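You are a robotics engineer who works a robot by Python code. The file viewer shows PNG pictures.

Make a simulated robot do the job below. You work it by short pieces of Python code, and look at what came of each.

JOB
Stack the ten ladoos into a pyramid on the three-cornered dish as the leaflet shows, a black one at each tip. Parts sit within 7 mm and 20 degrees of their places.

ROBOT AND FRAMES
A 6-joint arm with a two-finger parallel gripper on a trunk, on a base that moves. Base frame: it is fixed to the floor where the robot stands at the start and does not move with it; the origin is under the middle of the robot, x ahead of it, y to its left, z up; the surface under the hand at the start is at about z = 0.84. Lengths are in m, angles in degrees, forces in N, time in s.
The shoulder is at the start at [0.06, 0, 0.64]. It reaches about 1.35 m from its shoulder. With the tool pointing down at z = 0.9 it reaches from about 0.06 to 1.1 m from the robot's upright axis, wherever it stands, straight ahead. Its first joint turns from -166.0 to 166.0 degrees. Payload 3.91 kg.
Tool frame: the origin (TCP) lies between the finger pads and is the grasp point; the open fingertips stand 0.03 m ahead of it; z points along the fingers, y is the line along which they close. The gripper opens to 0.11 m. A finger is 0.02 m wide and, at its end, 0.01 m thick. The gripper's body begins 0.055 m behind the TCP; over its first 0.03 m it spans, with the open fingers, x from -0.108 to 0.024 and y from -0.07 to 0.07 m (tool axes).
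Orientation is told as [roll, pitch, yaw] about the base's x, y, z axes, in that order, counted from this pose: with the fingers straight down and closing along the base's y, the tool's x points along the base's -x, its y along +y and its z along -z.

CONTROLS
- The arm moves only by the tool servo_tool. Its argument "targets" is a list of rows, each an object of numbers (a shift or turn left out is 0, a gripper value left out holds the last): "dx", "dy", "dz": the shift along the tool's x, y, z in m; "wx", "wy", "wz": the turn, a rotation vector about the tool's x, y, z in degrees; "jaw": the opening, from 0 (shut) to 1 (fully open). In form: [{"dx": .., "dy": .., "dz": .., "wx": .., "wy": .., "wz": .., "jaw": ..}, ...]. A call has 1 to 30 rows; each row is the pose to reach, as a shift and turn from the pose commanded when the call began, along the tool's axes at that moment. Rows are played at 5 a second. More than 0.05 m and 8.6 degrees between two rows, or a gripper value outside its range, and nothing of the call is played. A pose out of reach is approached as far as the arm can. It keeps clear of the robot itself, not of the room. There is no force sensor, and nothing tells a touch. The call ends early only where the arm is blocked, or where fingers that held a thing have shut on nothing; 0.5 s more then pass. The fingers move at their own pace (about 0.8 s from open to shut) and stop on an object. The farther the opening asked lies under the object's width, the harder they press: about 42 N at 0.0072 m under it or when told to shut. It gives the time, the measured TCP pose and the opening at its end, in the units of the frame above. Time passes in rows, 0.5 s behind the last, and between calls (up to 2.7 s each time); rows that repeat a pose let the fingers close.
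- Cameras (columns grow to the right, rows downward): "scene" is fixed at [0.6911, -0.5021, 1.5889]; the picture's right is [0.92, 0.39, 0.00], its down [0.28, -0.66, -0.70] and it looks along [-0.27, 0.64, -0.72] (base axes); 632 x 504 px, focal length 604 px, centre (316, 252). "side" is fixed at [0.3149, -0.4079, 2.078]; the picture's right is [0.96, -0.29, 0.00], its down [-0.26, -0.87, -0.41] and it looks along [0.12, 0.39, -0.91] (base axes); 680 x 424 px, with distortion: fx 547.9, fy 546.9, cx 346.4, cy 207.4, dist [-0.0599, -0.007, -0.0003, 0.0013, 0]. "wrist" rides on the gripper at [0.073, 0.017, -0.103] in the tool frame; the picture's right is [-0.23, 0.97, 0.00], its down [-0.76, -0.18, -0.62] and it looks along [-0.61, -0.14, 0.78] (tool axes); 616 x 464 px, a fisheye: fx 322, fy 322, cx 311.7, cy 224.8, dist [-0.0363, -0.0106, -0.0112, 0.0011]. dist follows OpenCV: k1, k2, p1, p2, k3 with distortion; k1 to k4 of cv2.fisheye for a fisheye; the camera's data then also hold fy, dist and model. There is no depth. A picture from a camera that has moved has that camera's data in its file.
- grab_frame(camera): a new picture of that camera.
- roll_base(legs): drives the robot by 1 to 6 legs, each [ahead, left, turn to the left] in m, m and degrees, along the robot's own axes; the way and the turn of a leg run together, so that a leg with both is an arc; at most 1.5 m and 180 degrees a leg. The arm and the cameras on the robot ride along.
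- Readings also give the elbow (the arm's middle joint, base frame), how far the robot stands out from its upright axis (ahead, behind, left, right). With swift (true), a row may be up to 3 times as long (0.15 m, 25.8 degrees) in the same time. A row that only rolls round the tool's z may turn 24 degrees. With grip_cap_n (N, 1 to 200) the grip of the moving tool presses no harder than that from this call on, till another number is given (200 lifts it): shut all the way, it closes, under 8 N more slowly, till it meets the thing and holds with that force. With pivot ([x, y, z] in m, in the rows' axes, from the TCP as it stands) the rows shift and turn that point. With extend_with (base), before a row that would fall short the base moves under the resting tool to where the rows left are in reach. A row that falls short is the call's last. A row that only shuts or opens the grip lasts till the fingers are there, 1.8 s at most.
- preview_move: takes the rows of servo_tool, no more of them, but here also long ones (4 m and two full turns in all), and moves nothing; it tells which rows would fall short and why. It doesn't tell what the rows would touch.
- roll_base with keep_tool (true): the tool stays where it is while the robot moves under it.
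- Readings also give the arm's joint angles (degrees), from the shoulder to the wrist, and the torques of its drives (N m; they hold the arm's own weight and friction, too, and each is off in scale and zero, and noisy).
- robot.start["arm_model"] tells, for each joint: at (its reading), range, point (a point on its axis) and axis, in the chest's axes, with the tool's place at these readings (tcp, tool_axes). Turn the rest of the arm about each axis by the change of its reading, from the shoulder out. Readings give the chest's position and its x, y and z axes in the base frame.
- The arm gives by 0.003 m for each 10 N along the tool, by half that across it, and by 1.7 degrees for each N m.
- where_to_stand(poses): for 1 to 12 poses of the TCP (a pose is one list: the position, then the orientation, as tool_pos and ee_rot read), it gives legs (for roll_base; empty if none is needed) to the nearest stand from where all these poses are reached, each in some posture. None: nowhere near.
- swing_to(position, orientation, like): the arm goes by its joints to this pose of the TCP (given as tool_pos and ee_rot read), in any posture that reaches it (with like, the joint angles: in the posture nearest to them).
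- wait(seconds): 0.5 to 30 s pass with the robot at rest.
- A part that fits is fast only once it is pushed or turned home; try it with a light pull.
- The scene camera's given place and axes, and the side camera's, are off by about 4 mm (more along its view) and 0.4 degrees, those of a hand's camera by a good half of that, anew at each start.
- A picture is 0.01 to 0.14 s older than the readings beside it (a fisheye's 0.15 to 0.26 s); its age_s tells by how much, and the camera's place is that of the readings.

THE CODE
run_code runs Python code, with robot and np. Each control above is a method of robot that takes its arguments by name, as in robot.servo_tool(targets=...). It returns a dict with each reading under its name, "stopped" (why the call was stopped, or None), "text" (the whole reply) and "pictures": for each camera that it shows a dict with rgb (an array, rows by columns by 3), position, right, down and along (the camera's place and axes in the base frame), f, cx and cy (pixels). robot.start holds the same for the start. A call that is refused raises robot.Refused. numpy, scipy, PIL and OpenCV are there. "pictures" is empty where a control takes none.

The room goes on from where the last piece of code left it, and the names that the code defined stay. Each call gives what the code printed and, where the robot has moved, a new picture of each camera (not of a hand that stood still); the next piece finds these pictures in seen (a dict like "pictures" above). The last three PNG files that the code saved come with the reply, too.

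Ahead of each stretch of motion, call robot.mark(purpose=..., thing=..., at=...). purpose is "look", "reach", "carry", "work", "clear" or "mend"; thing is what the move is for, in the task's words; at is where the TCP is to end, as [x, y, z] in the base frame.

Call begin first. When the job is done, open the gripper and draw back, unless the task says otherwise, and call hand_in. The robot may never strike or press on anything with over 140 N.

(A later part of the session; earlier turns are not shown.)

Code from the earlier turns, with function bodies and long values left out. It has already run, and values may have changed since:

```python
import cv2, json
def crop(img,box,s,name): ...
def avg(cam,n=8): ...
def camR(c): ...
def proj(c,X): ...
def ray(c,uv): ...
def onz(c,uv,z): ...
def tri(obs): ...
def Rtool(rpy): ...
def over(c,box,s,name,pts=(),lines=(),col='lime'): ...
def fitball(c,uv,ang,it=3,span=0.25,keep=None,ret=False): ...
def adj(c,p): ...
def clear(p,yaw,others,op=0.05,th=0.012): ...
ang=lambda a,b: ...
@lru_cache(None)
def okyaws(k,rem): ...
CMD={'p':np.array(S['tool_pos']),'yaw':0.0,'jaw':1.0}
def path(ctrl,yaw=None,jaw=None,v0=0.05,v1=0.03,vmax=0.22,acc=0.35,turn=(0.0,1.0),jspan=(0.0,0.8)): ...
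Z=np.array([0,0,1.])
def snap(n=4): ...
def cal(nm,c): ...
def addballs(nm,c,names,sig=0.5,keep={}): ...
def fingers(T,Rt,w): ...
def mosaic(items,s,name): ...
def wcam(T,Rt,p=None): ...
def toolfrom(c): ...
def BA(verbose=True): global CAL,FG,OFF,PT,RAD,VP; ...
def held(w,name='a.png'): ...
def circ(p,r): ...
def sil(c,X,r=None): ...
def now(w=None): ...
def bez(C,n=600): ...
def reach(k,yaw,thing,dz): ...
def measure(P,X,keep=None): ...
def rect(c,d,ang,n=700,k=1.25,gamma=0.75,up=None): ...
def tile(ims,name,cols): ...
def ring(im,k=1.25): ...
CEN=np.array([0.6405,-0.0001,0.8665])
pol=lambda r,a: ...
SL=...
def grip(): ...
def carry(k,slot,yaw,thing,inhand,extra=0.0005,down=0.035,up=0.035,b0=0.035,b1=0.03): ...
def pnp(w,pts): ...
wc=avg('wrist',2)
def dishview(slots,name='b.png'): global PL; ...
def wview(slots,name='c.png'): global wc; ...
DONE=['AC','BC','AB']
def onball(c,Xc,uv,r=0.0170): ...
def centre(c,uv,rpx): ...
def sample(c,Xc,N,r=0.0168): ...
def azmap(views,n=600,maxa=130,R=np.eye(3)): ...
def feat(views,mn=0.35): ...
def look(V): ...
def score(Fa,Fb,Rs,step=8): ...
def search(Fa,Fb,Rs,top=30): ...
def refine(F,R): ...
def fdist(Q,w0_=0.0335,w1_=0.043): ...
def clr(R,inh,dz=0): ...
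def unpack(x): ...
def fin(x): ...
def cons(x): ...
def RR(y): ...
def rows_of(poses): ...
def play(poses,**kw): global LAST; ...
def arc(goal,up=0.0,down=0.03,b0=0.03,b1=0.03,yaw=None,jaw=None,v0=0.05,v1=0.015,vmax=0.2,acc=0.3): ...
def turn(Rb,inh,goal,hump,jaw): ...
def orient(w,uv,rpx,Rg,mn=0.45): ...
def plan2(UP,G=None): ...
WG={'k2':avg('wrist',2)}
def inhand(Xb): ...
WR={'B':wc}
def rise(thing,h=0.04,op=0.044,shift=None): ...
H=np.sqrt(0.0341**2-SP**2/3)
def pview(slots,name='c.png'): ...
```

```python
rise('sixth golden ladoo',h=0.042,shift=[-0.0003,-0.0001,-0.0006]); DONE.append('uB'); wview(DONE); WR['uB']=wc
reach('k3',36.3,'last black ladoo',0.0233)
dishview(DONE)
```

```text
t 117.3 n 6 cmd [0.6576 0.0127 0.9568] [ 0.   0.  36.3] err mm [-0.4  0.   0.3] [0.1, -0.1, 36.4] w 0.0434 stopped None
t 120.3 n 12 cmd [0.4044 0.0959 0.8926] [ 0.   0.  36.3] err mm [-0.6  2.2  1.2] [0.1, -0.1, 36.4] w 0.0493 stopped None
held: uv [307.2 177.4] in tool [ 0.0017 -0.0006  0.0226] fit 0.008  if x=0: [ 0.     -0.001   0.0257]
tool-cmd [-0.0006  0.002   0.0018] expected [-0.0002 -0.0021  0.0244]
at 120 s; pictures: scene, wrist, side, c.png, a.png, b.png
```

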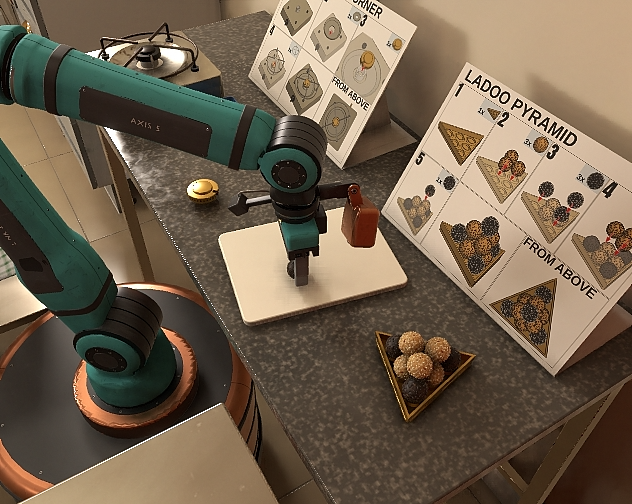

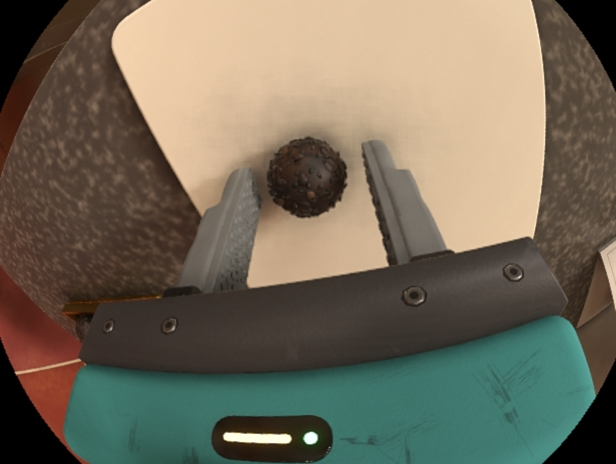

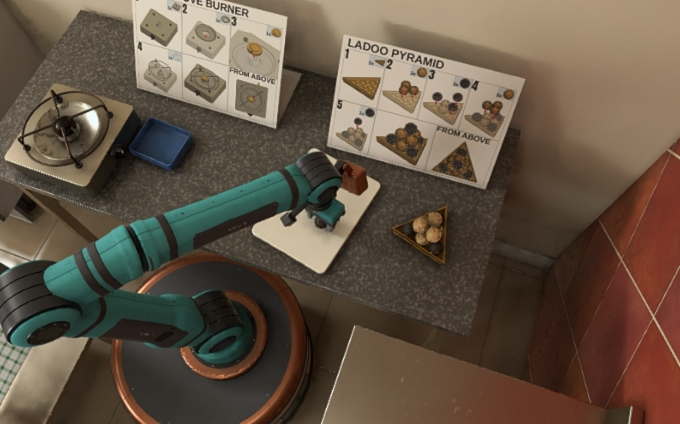

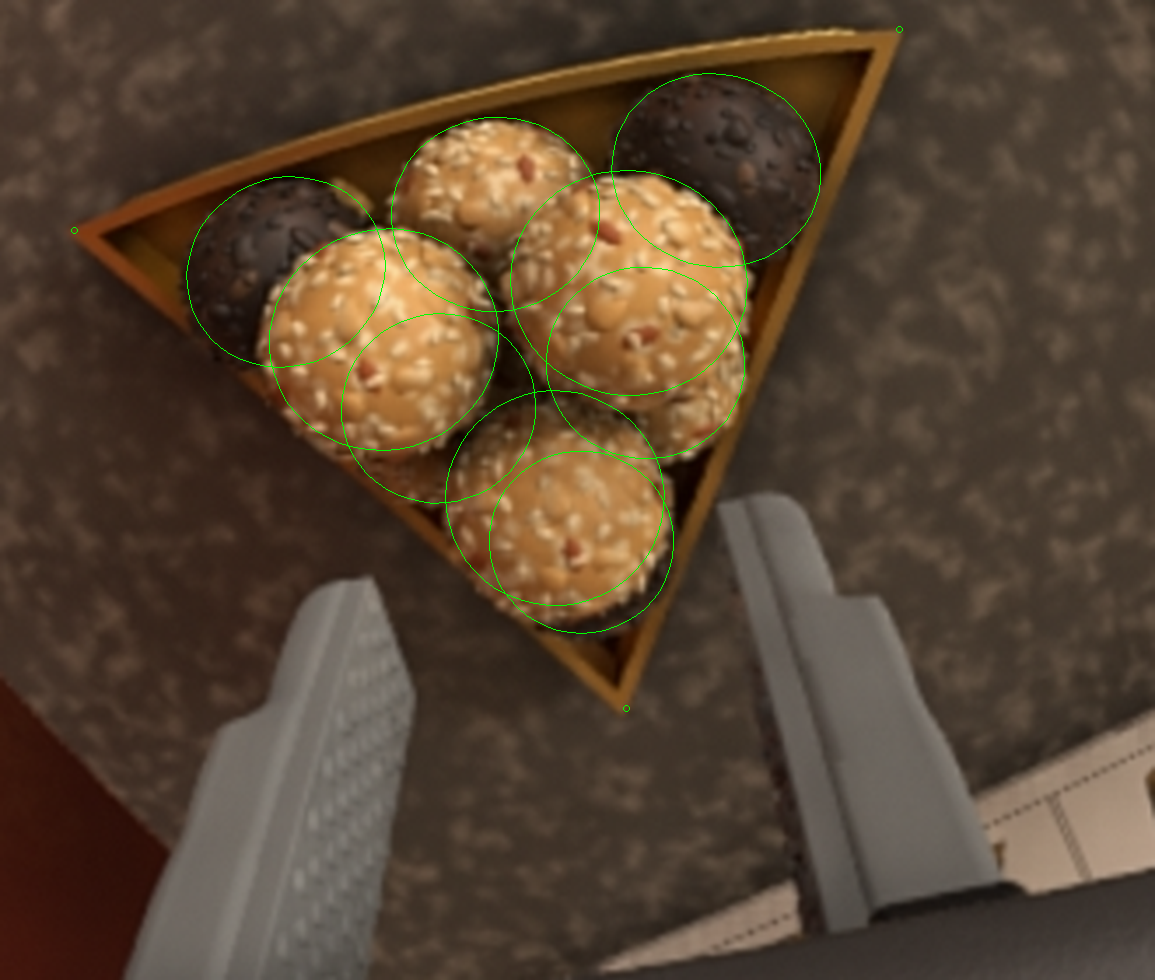

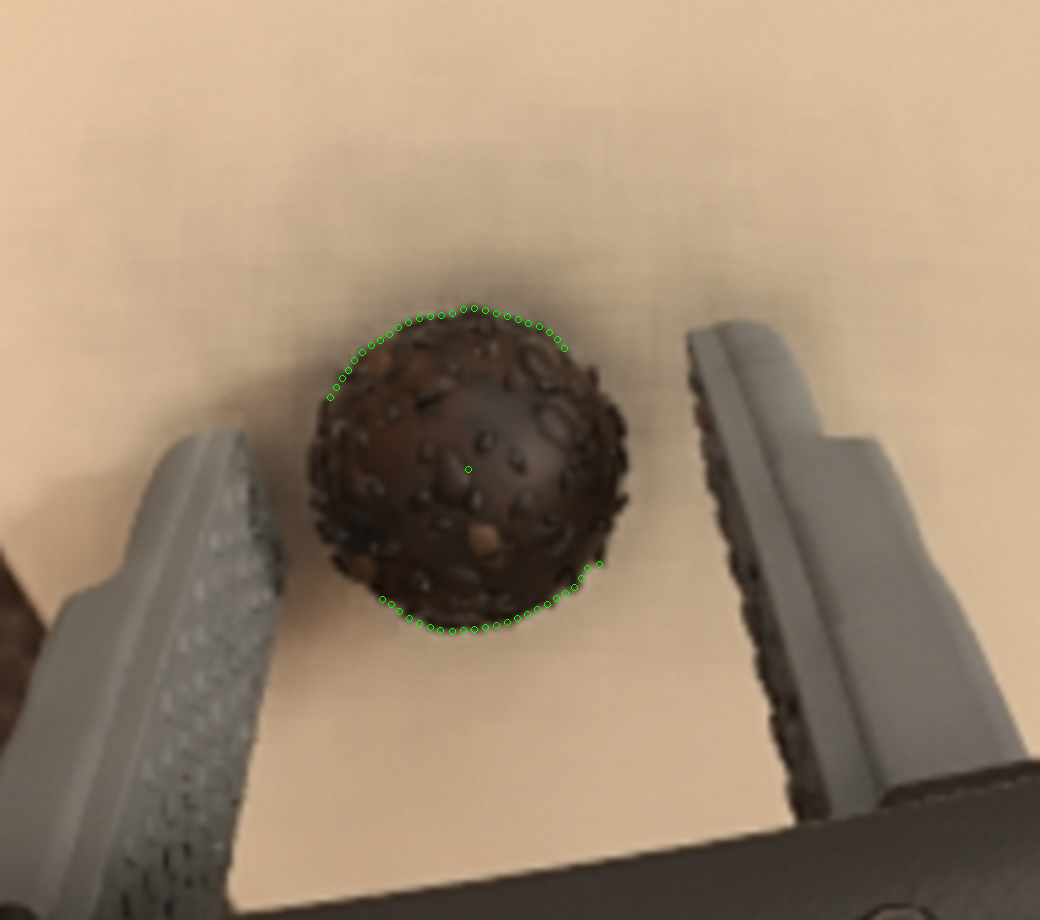

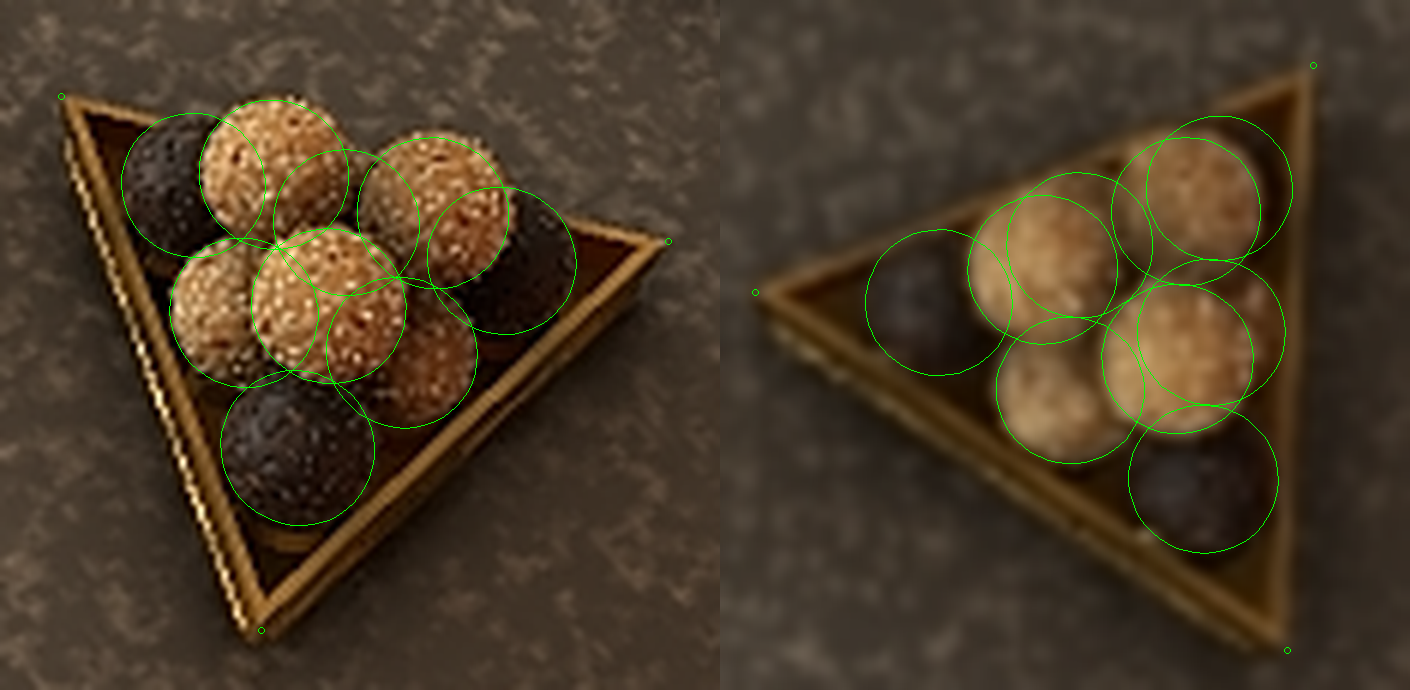

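```python
SL['top']=CEN+2*H*Z+np.array([0.0001,0.0006,0])
Xb=grip(); WG['k3']=avg('wrist',2)
carry('k3','top',36.3,'last black ladoo',[0.0004,0,0.0232],extra=0.0005,down=0.025,up=0.03,b0=0.06,b1=0.025)
pview(['uA','uB','uC','top'])
```

```text
t 121.6 n 1 cmd [0.4044 0.0959 0.8926] [ 0.   0.  36.3] err mm [-0.7  1.9  1.3] [0.3, 0.0, 36.4] w 0.0335 stopped None
held: uv [309.5 177.4] in tool [0.0016 0.0004 0.0224] fit 0.007  if x=0: [0.     0.     0.0253]
{'g4': -0.5, 'g5': -0.7, 'g6': -0.7}
t 124.9 n 15 cmd [0.6405 0.0003 0.9421] [ 0.   0.  36.3] err mm [-0.   1.8  1.2] [0.2, 0.0, 36.4] w 0.0335 stopped None
held: uv [309.4 177.1] in tool [0.002  0.0005 0.0221] fit 0.016  if x=0: [ 0.     -0.      0.0256]
tool-cmd [-0.0007  0.0021  0.0022] ball-slot [-0.0012  0.0018  0.0019]
[0.46, -25.89, -0.14, -19.04, 0.21, 0.04, 0.01]
at 125 s; pictures: scene, wrist, side, a.png, b.png, c.png
```

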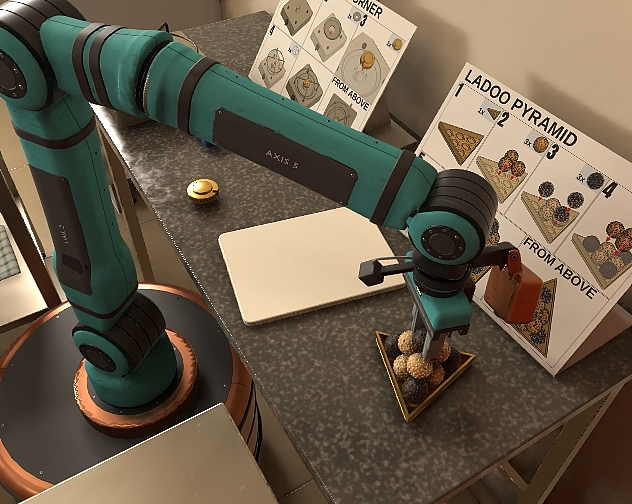

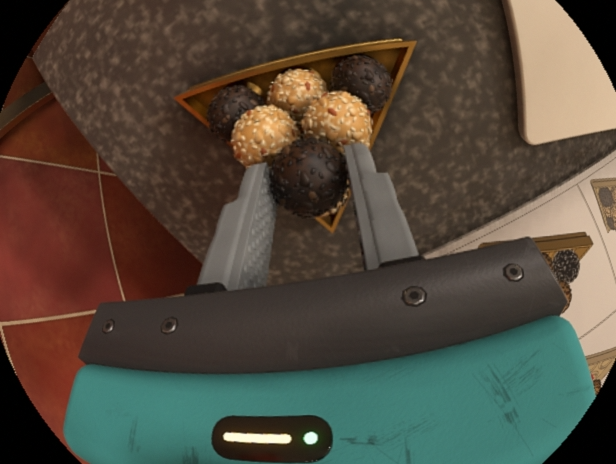

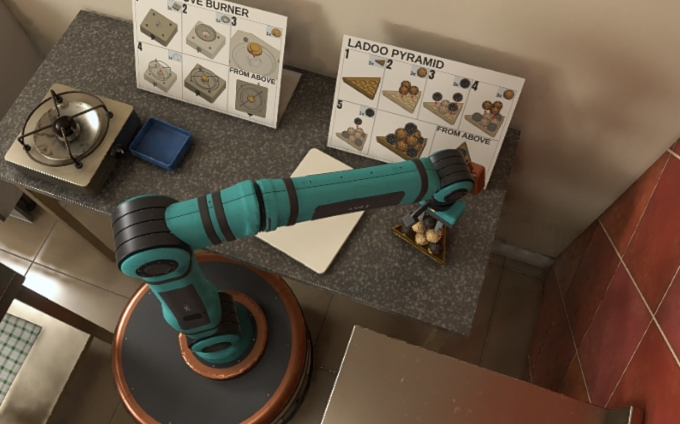

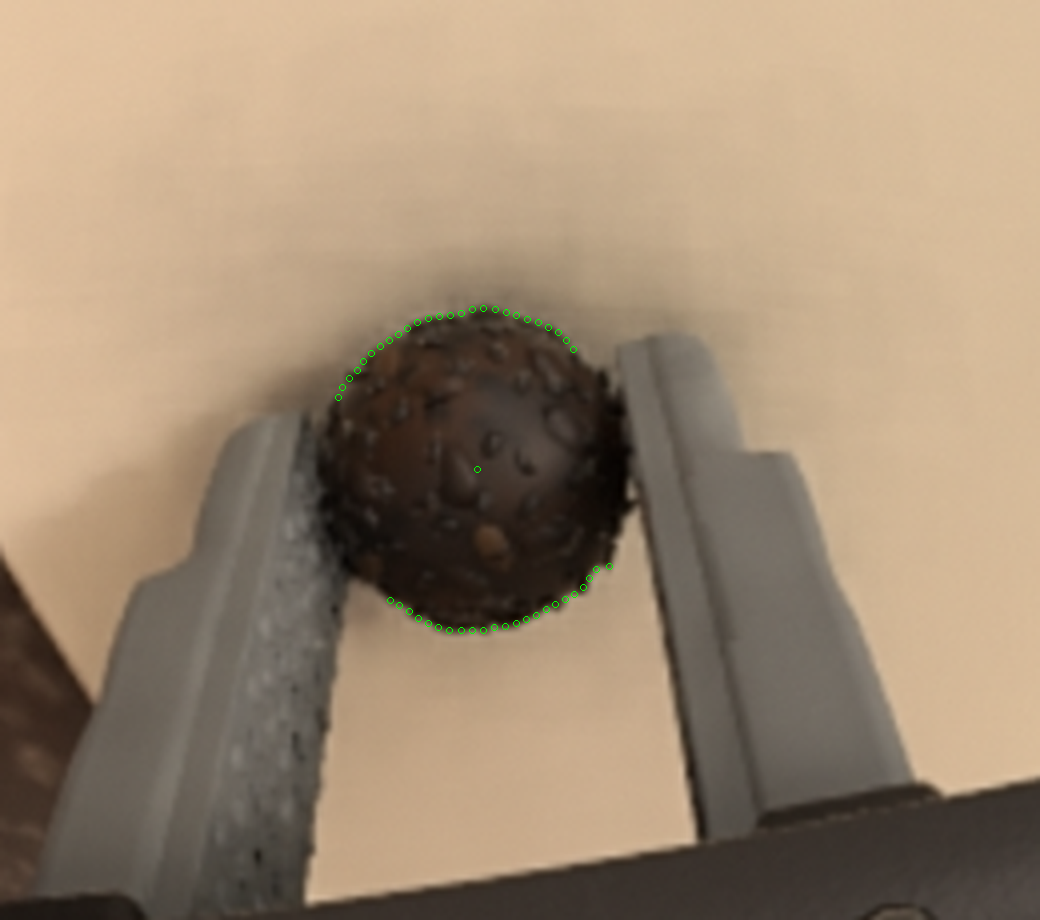

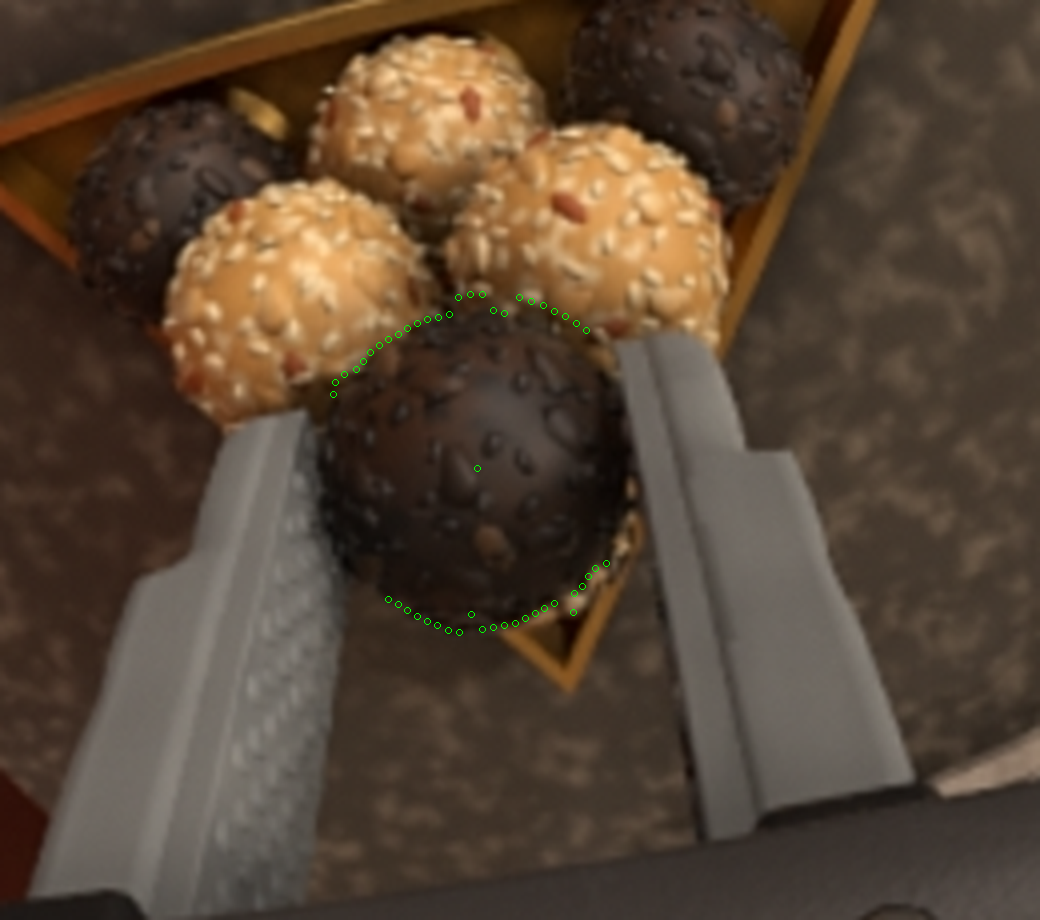

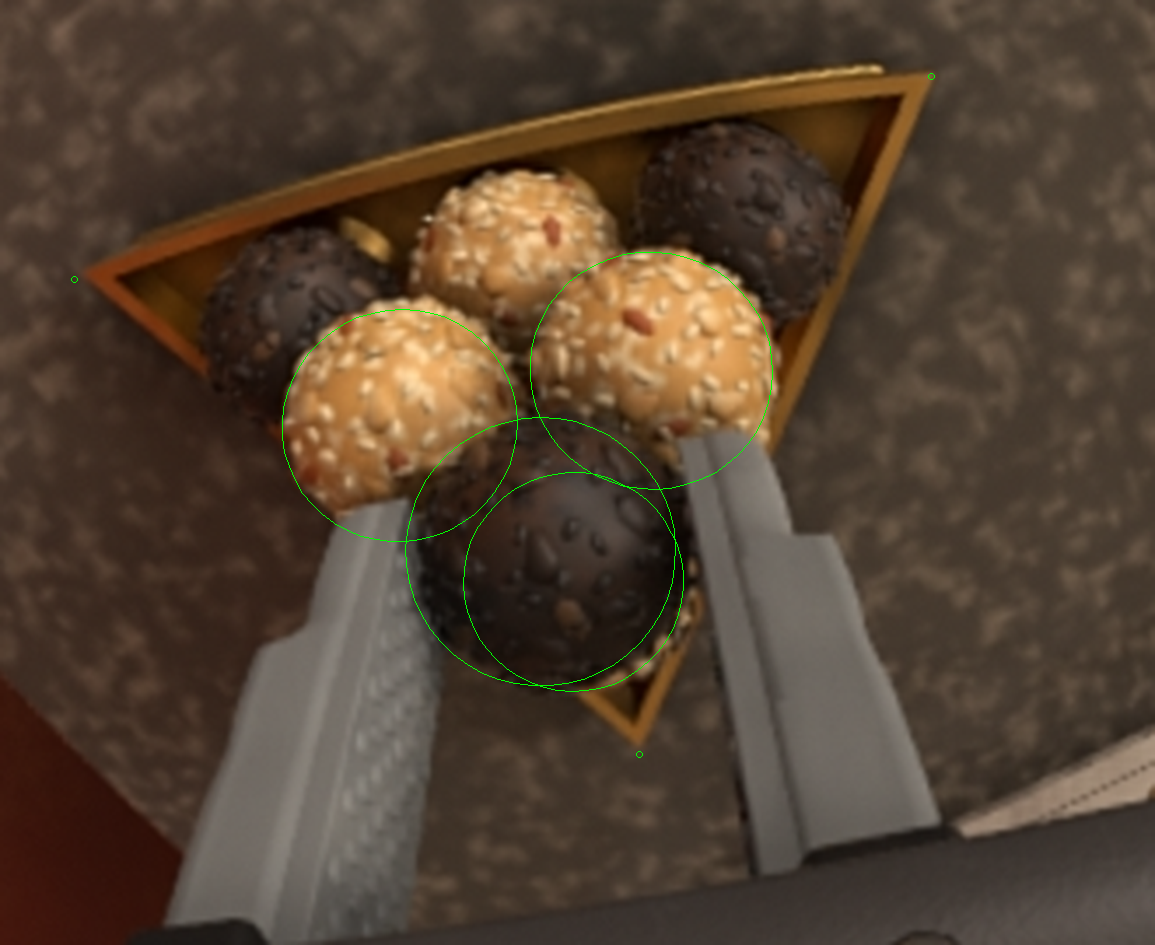

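```python
p0=CMD['p']+np.array([0.0005,-0.0004,-0.0003]); end=np.array([0.565,0.0,1.06]); j=0.046/0.11
robot.mark(purpose='clear',thing='last black ladoo',at=end.tolist())
Q=bez([p0,p0+0.06*Z,p0+0.10*Z,end],101)
ps=[(p0,36.3,0.0),(p0,36.3,j)]+[(Q[i],36.3,j if i<20 else 1.0) for i in(3,10,22,38,56,74,90,100)]
play(ps); DONE.append('top')
LAST=robot.wait(seconds=2.0)
dishview(DONE); wF=PL['wrist']; c=wcam(*now(wF))|{'rgb':wF['rgb']}
u,v=proj(c,CEN+0.015*Z)[0].astype(int); box=(u-80,max(v-75,0),u+80,max(v-75,0)+150)
over(c,box,7,'a.png',[PT[k] for k in 'ABC']+[SL[k]+0.017*Z for k in DONE],[sil(c,SL[k]) for k in DONE])
crop(PL['scene']['rgb'],(365,315,485,430),8,'c.png')
```

```text
t 127.7 n 10 cmd [0.565 0.    1.06 ] [ 0.   0.  36.3] err mm [2.5 0.2 0.9] [0.2, 0.0, 36.4] w 0.11 stopped None
at 130 s; pictures: scene, wrist, side, b.png, a.png, c.png
```

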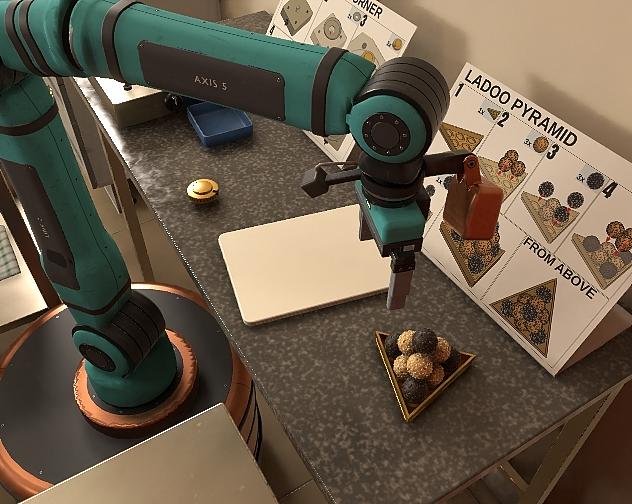

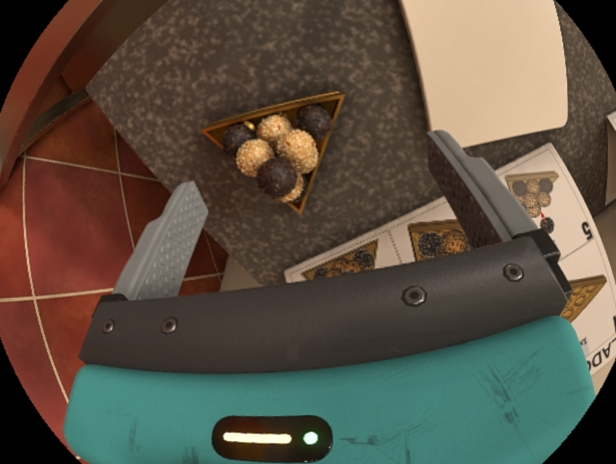

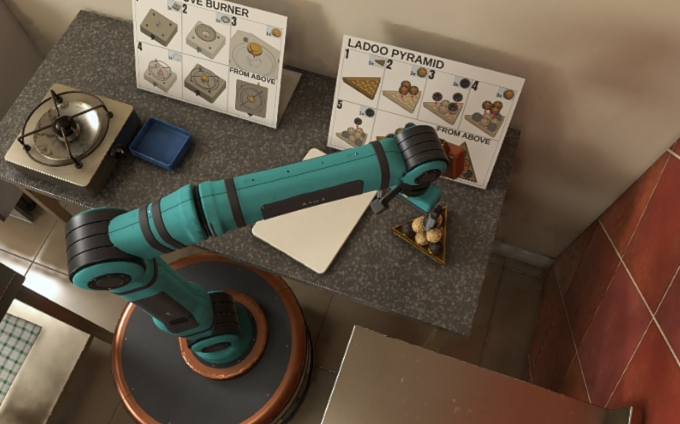

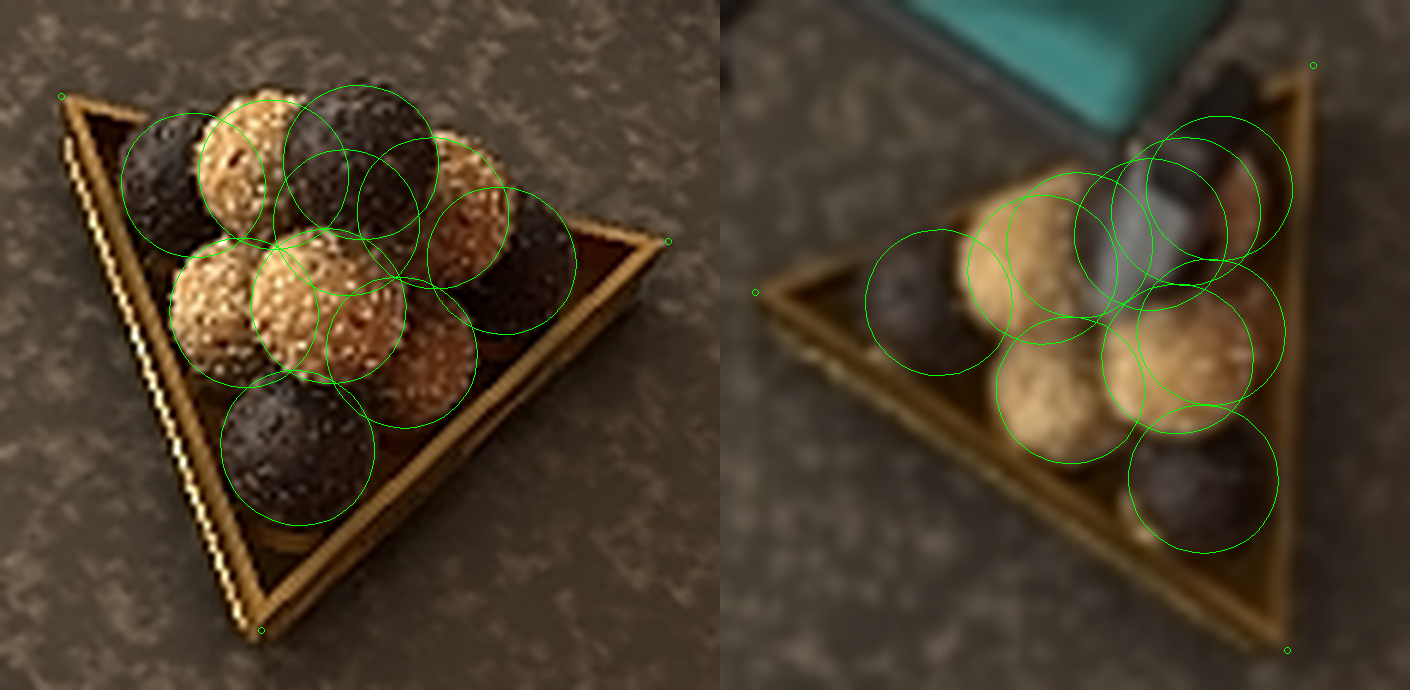

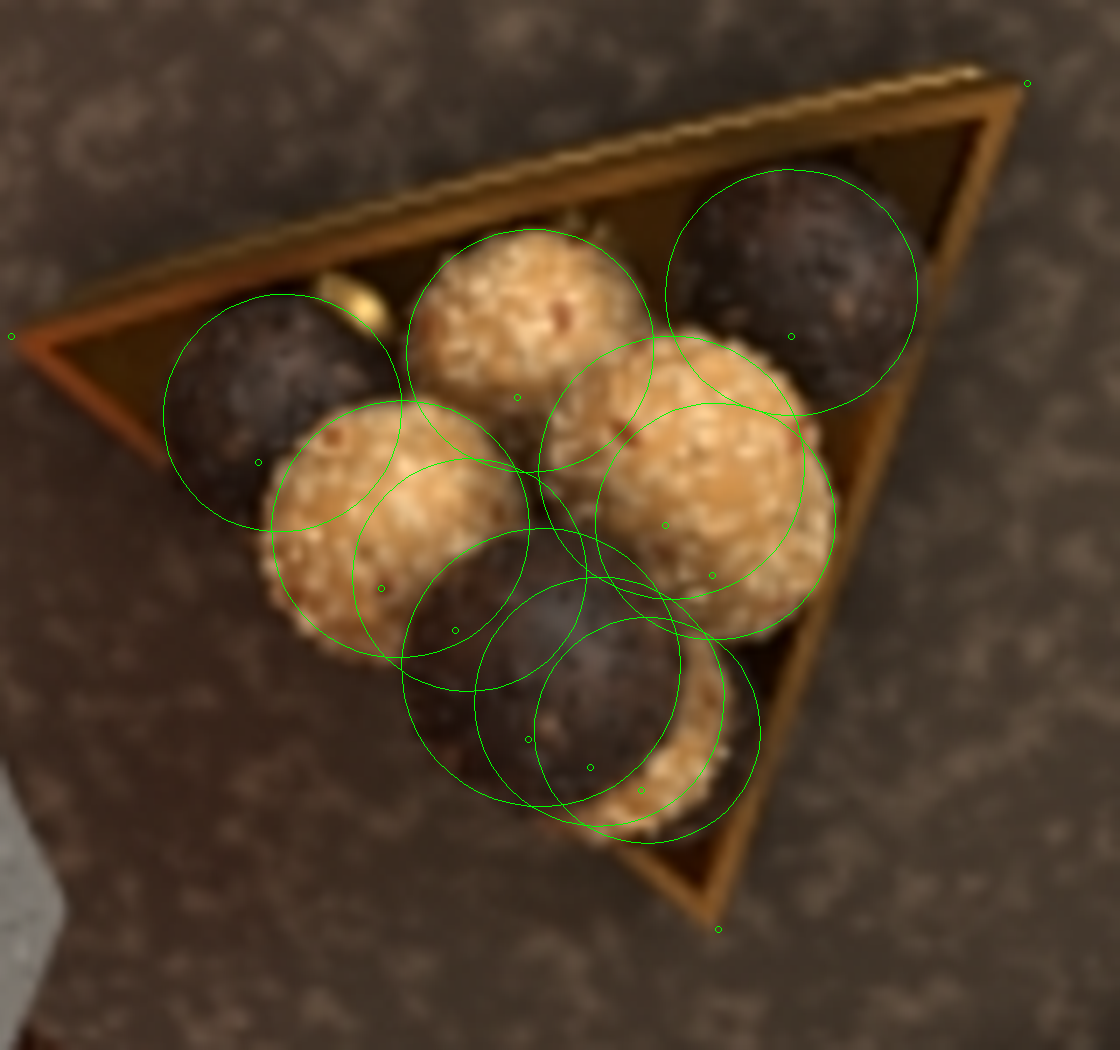

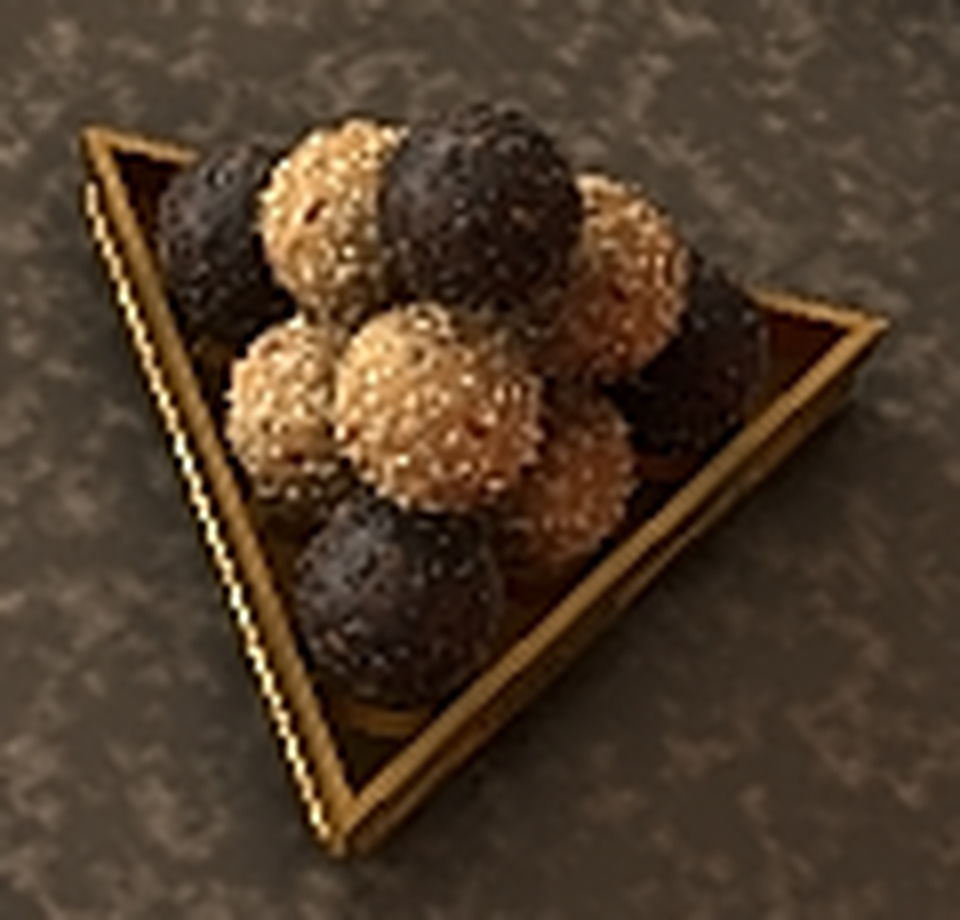

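```python
PA=snap(8); LAST=robot.wait(seconds=6.0); PB=snap(8)
def flow(a,b,uv,r):
    g=lambda P:cv2.cvtColor(P['rgb'],cv2.COLOR_RGB2GRAY)
    p,st,e=cv2.calcOpticalFlowPyrLK(g(a),g(b),np.float32([uv]),None,winSize=(r,r),maxLevel=1); return p[0]-np.float32(uv)
c=wcam(*now(PB['wrist']))|{'rgb':PB['wrist']['rgb']}; cs=cal('scene',PB['scene'])
for k in['top','uA','uB','uC','A','C','AC']: print(k,'px moved: scene',flow(PA['scene'],PB['scene'],proj(cs,SL[k])[0],15).round(2),'wrist',(flow(PA['wrist'],PB['wrist'],proj(c,SL[k])[0],21)-flow(PA['wrist'],PB['wrist'],(250,70),41)).round(2))
ims=[]
for k in['A','C','AC','uA','uC','top']:
    im,(d,e1,e2)=rect(c,SL[k]-c['position'],np.arcsin(RAD/np.linalg.norm(SL[k]-c['position'])),n=450,up=Z,k=1.4,gamma=0.5 if k in('A','C','top') else 0.9); im=ring(im,1.4)
    v=SL[k]+0.017*Z-c['position']; v/=v@d; s=225/1.4/np.tan(np.arcsin(RAD/np.linalg.norm(SL[k]-c['position'])))
    cv2.circle(im,(int(225+s*v@e1),int(225+s*v@e2)),4,(0,255,0),1); ims.append(im)
tile(ims,'a.png',3)
ck=cal('wrist',WG['k4']); m0=onball(ck,centre(ck,(310,181.6),39.8),np.array([[480,552]])/4+(190,60))[0]; print('marker of corner ladoo when upright',m0,np.degrees(np.arccos(m0[2])))
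```

```text
top px moved: scene [-0. -0.] wrist [ 0.07 -0.01]
uA px moved: scene [-0.01 -0.  ] wrist [ 0.12 -0.13]
uB px moved: scene [-0. -0.] wrist [0.07 0.05]
uC px moved: scene [0. 0.] wrist [-0.12 -0.18]
A px moved: scene [-0. -0.] wrist [-0.03  0.15]
C px moved: scene [ 0. -0.] wrist [0.07 0.08]
AC px moved: scene [-0.  0.] wrist [-0.05 -0.12]
marker of corner ladoo when upright [-0.1187  0.091   0.9887] 8.602939317132826
at 136 s; pictures: scene, wrist, side, a.png
```

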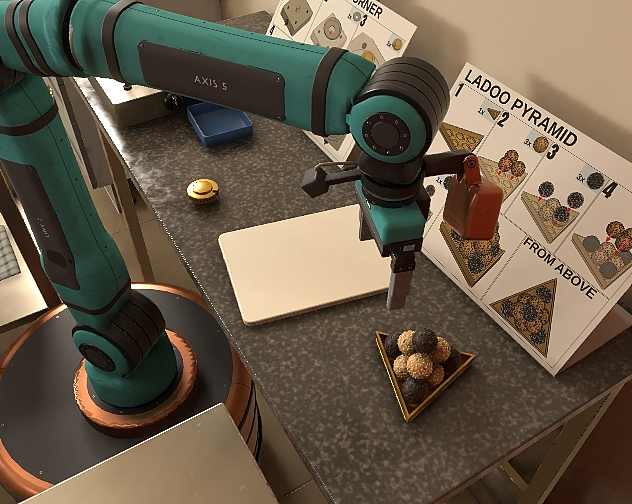

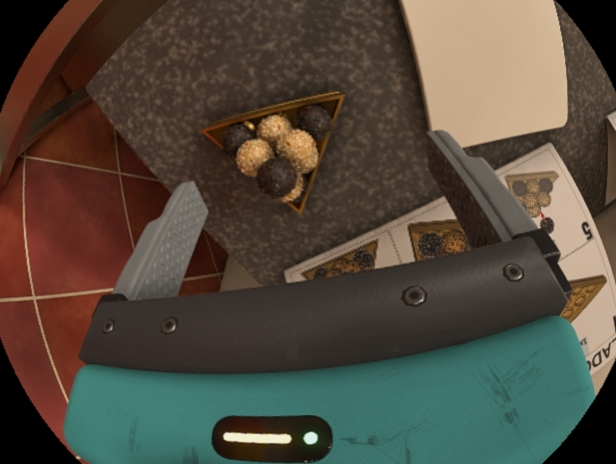

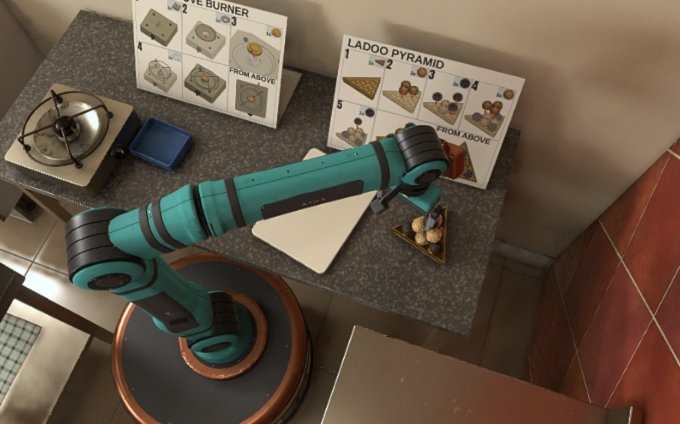

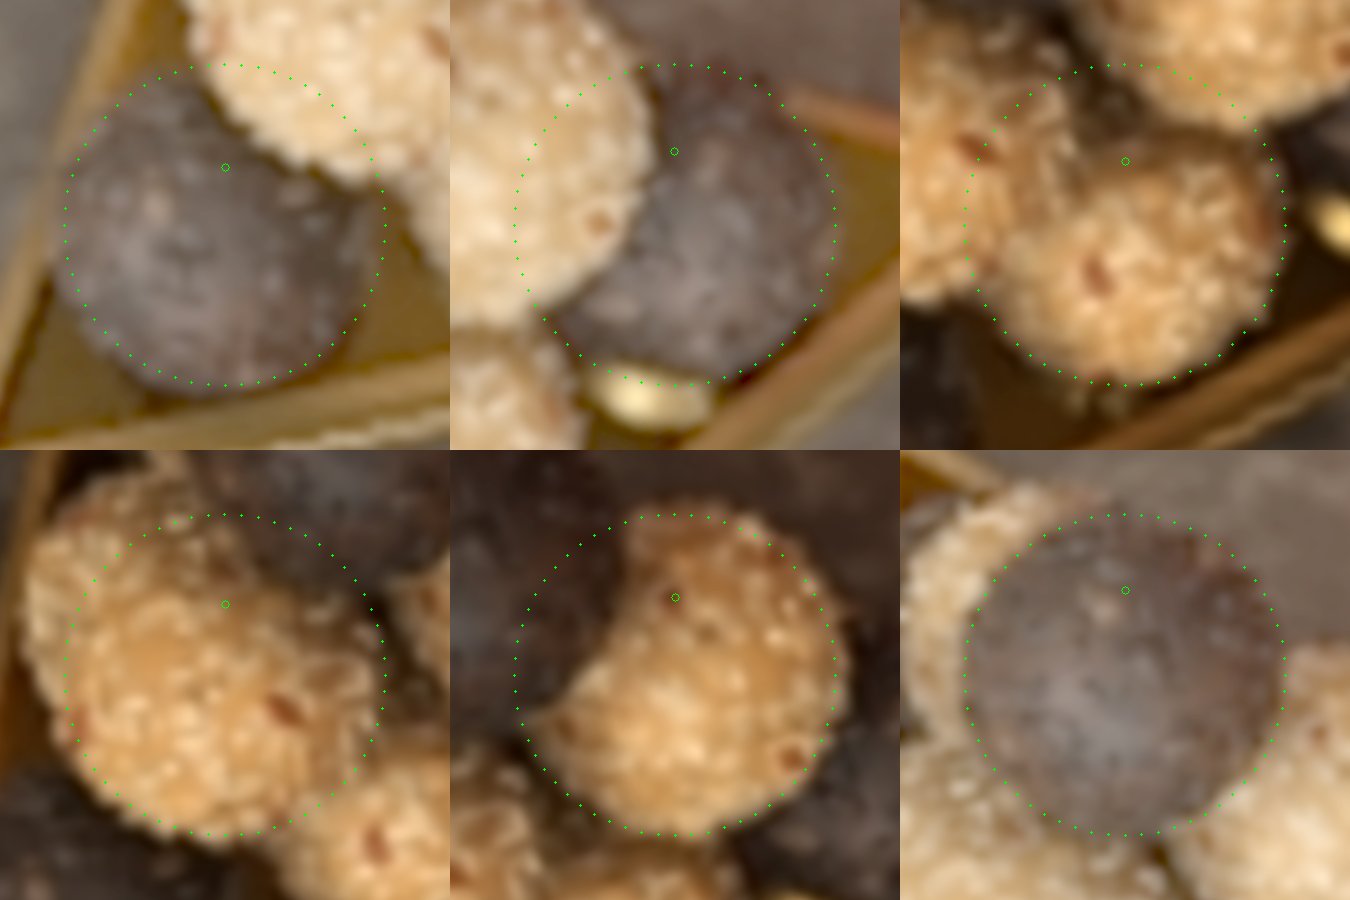

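Request:
hand_in()

```text
Handed in.
```

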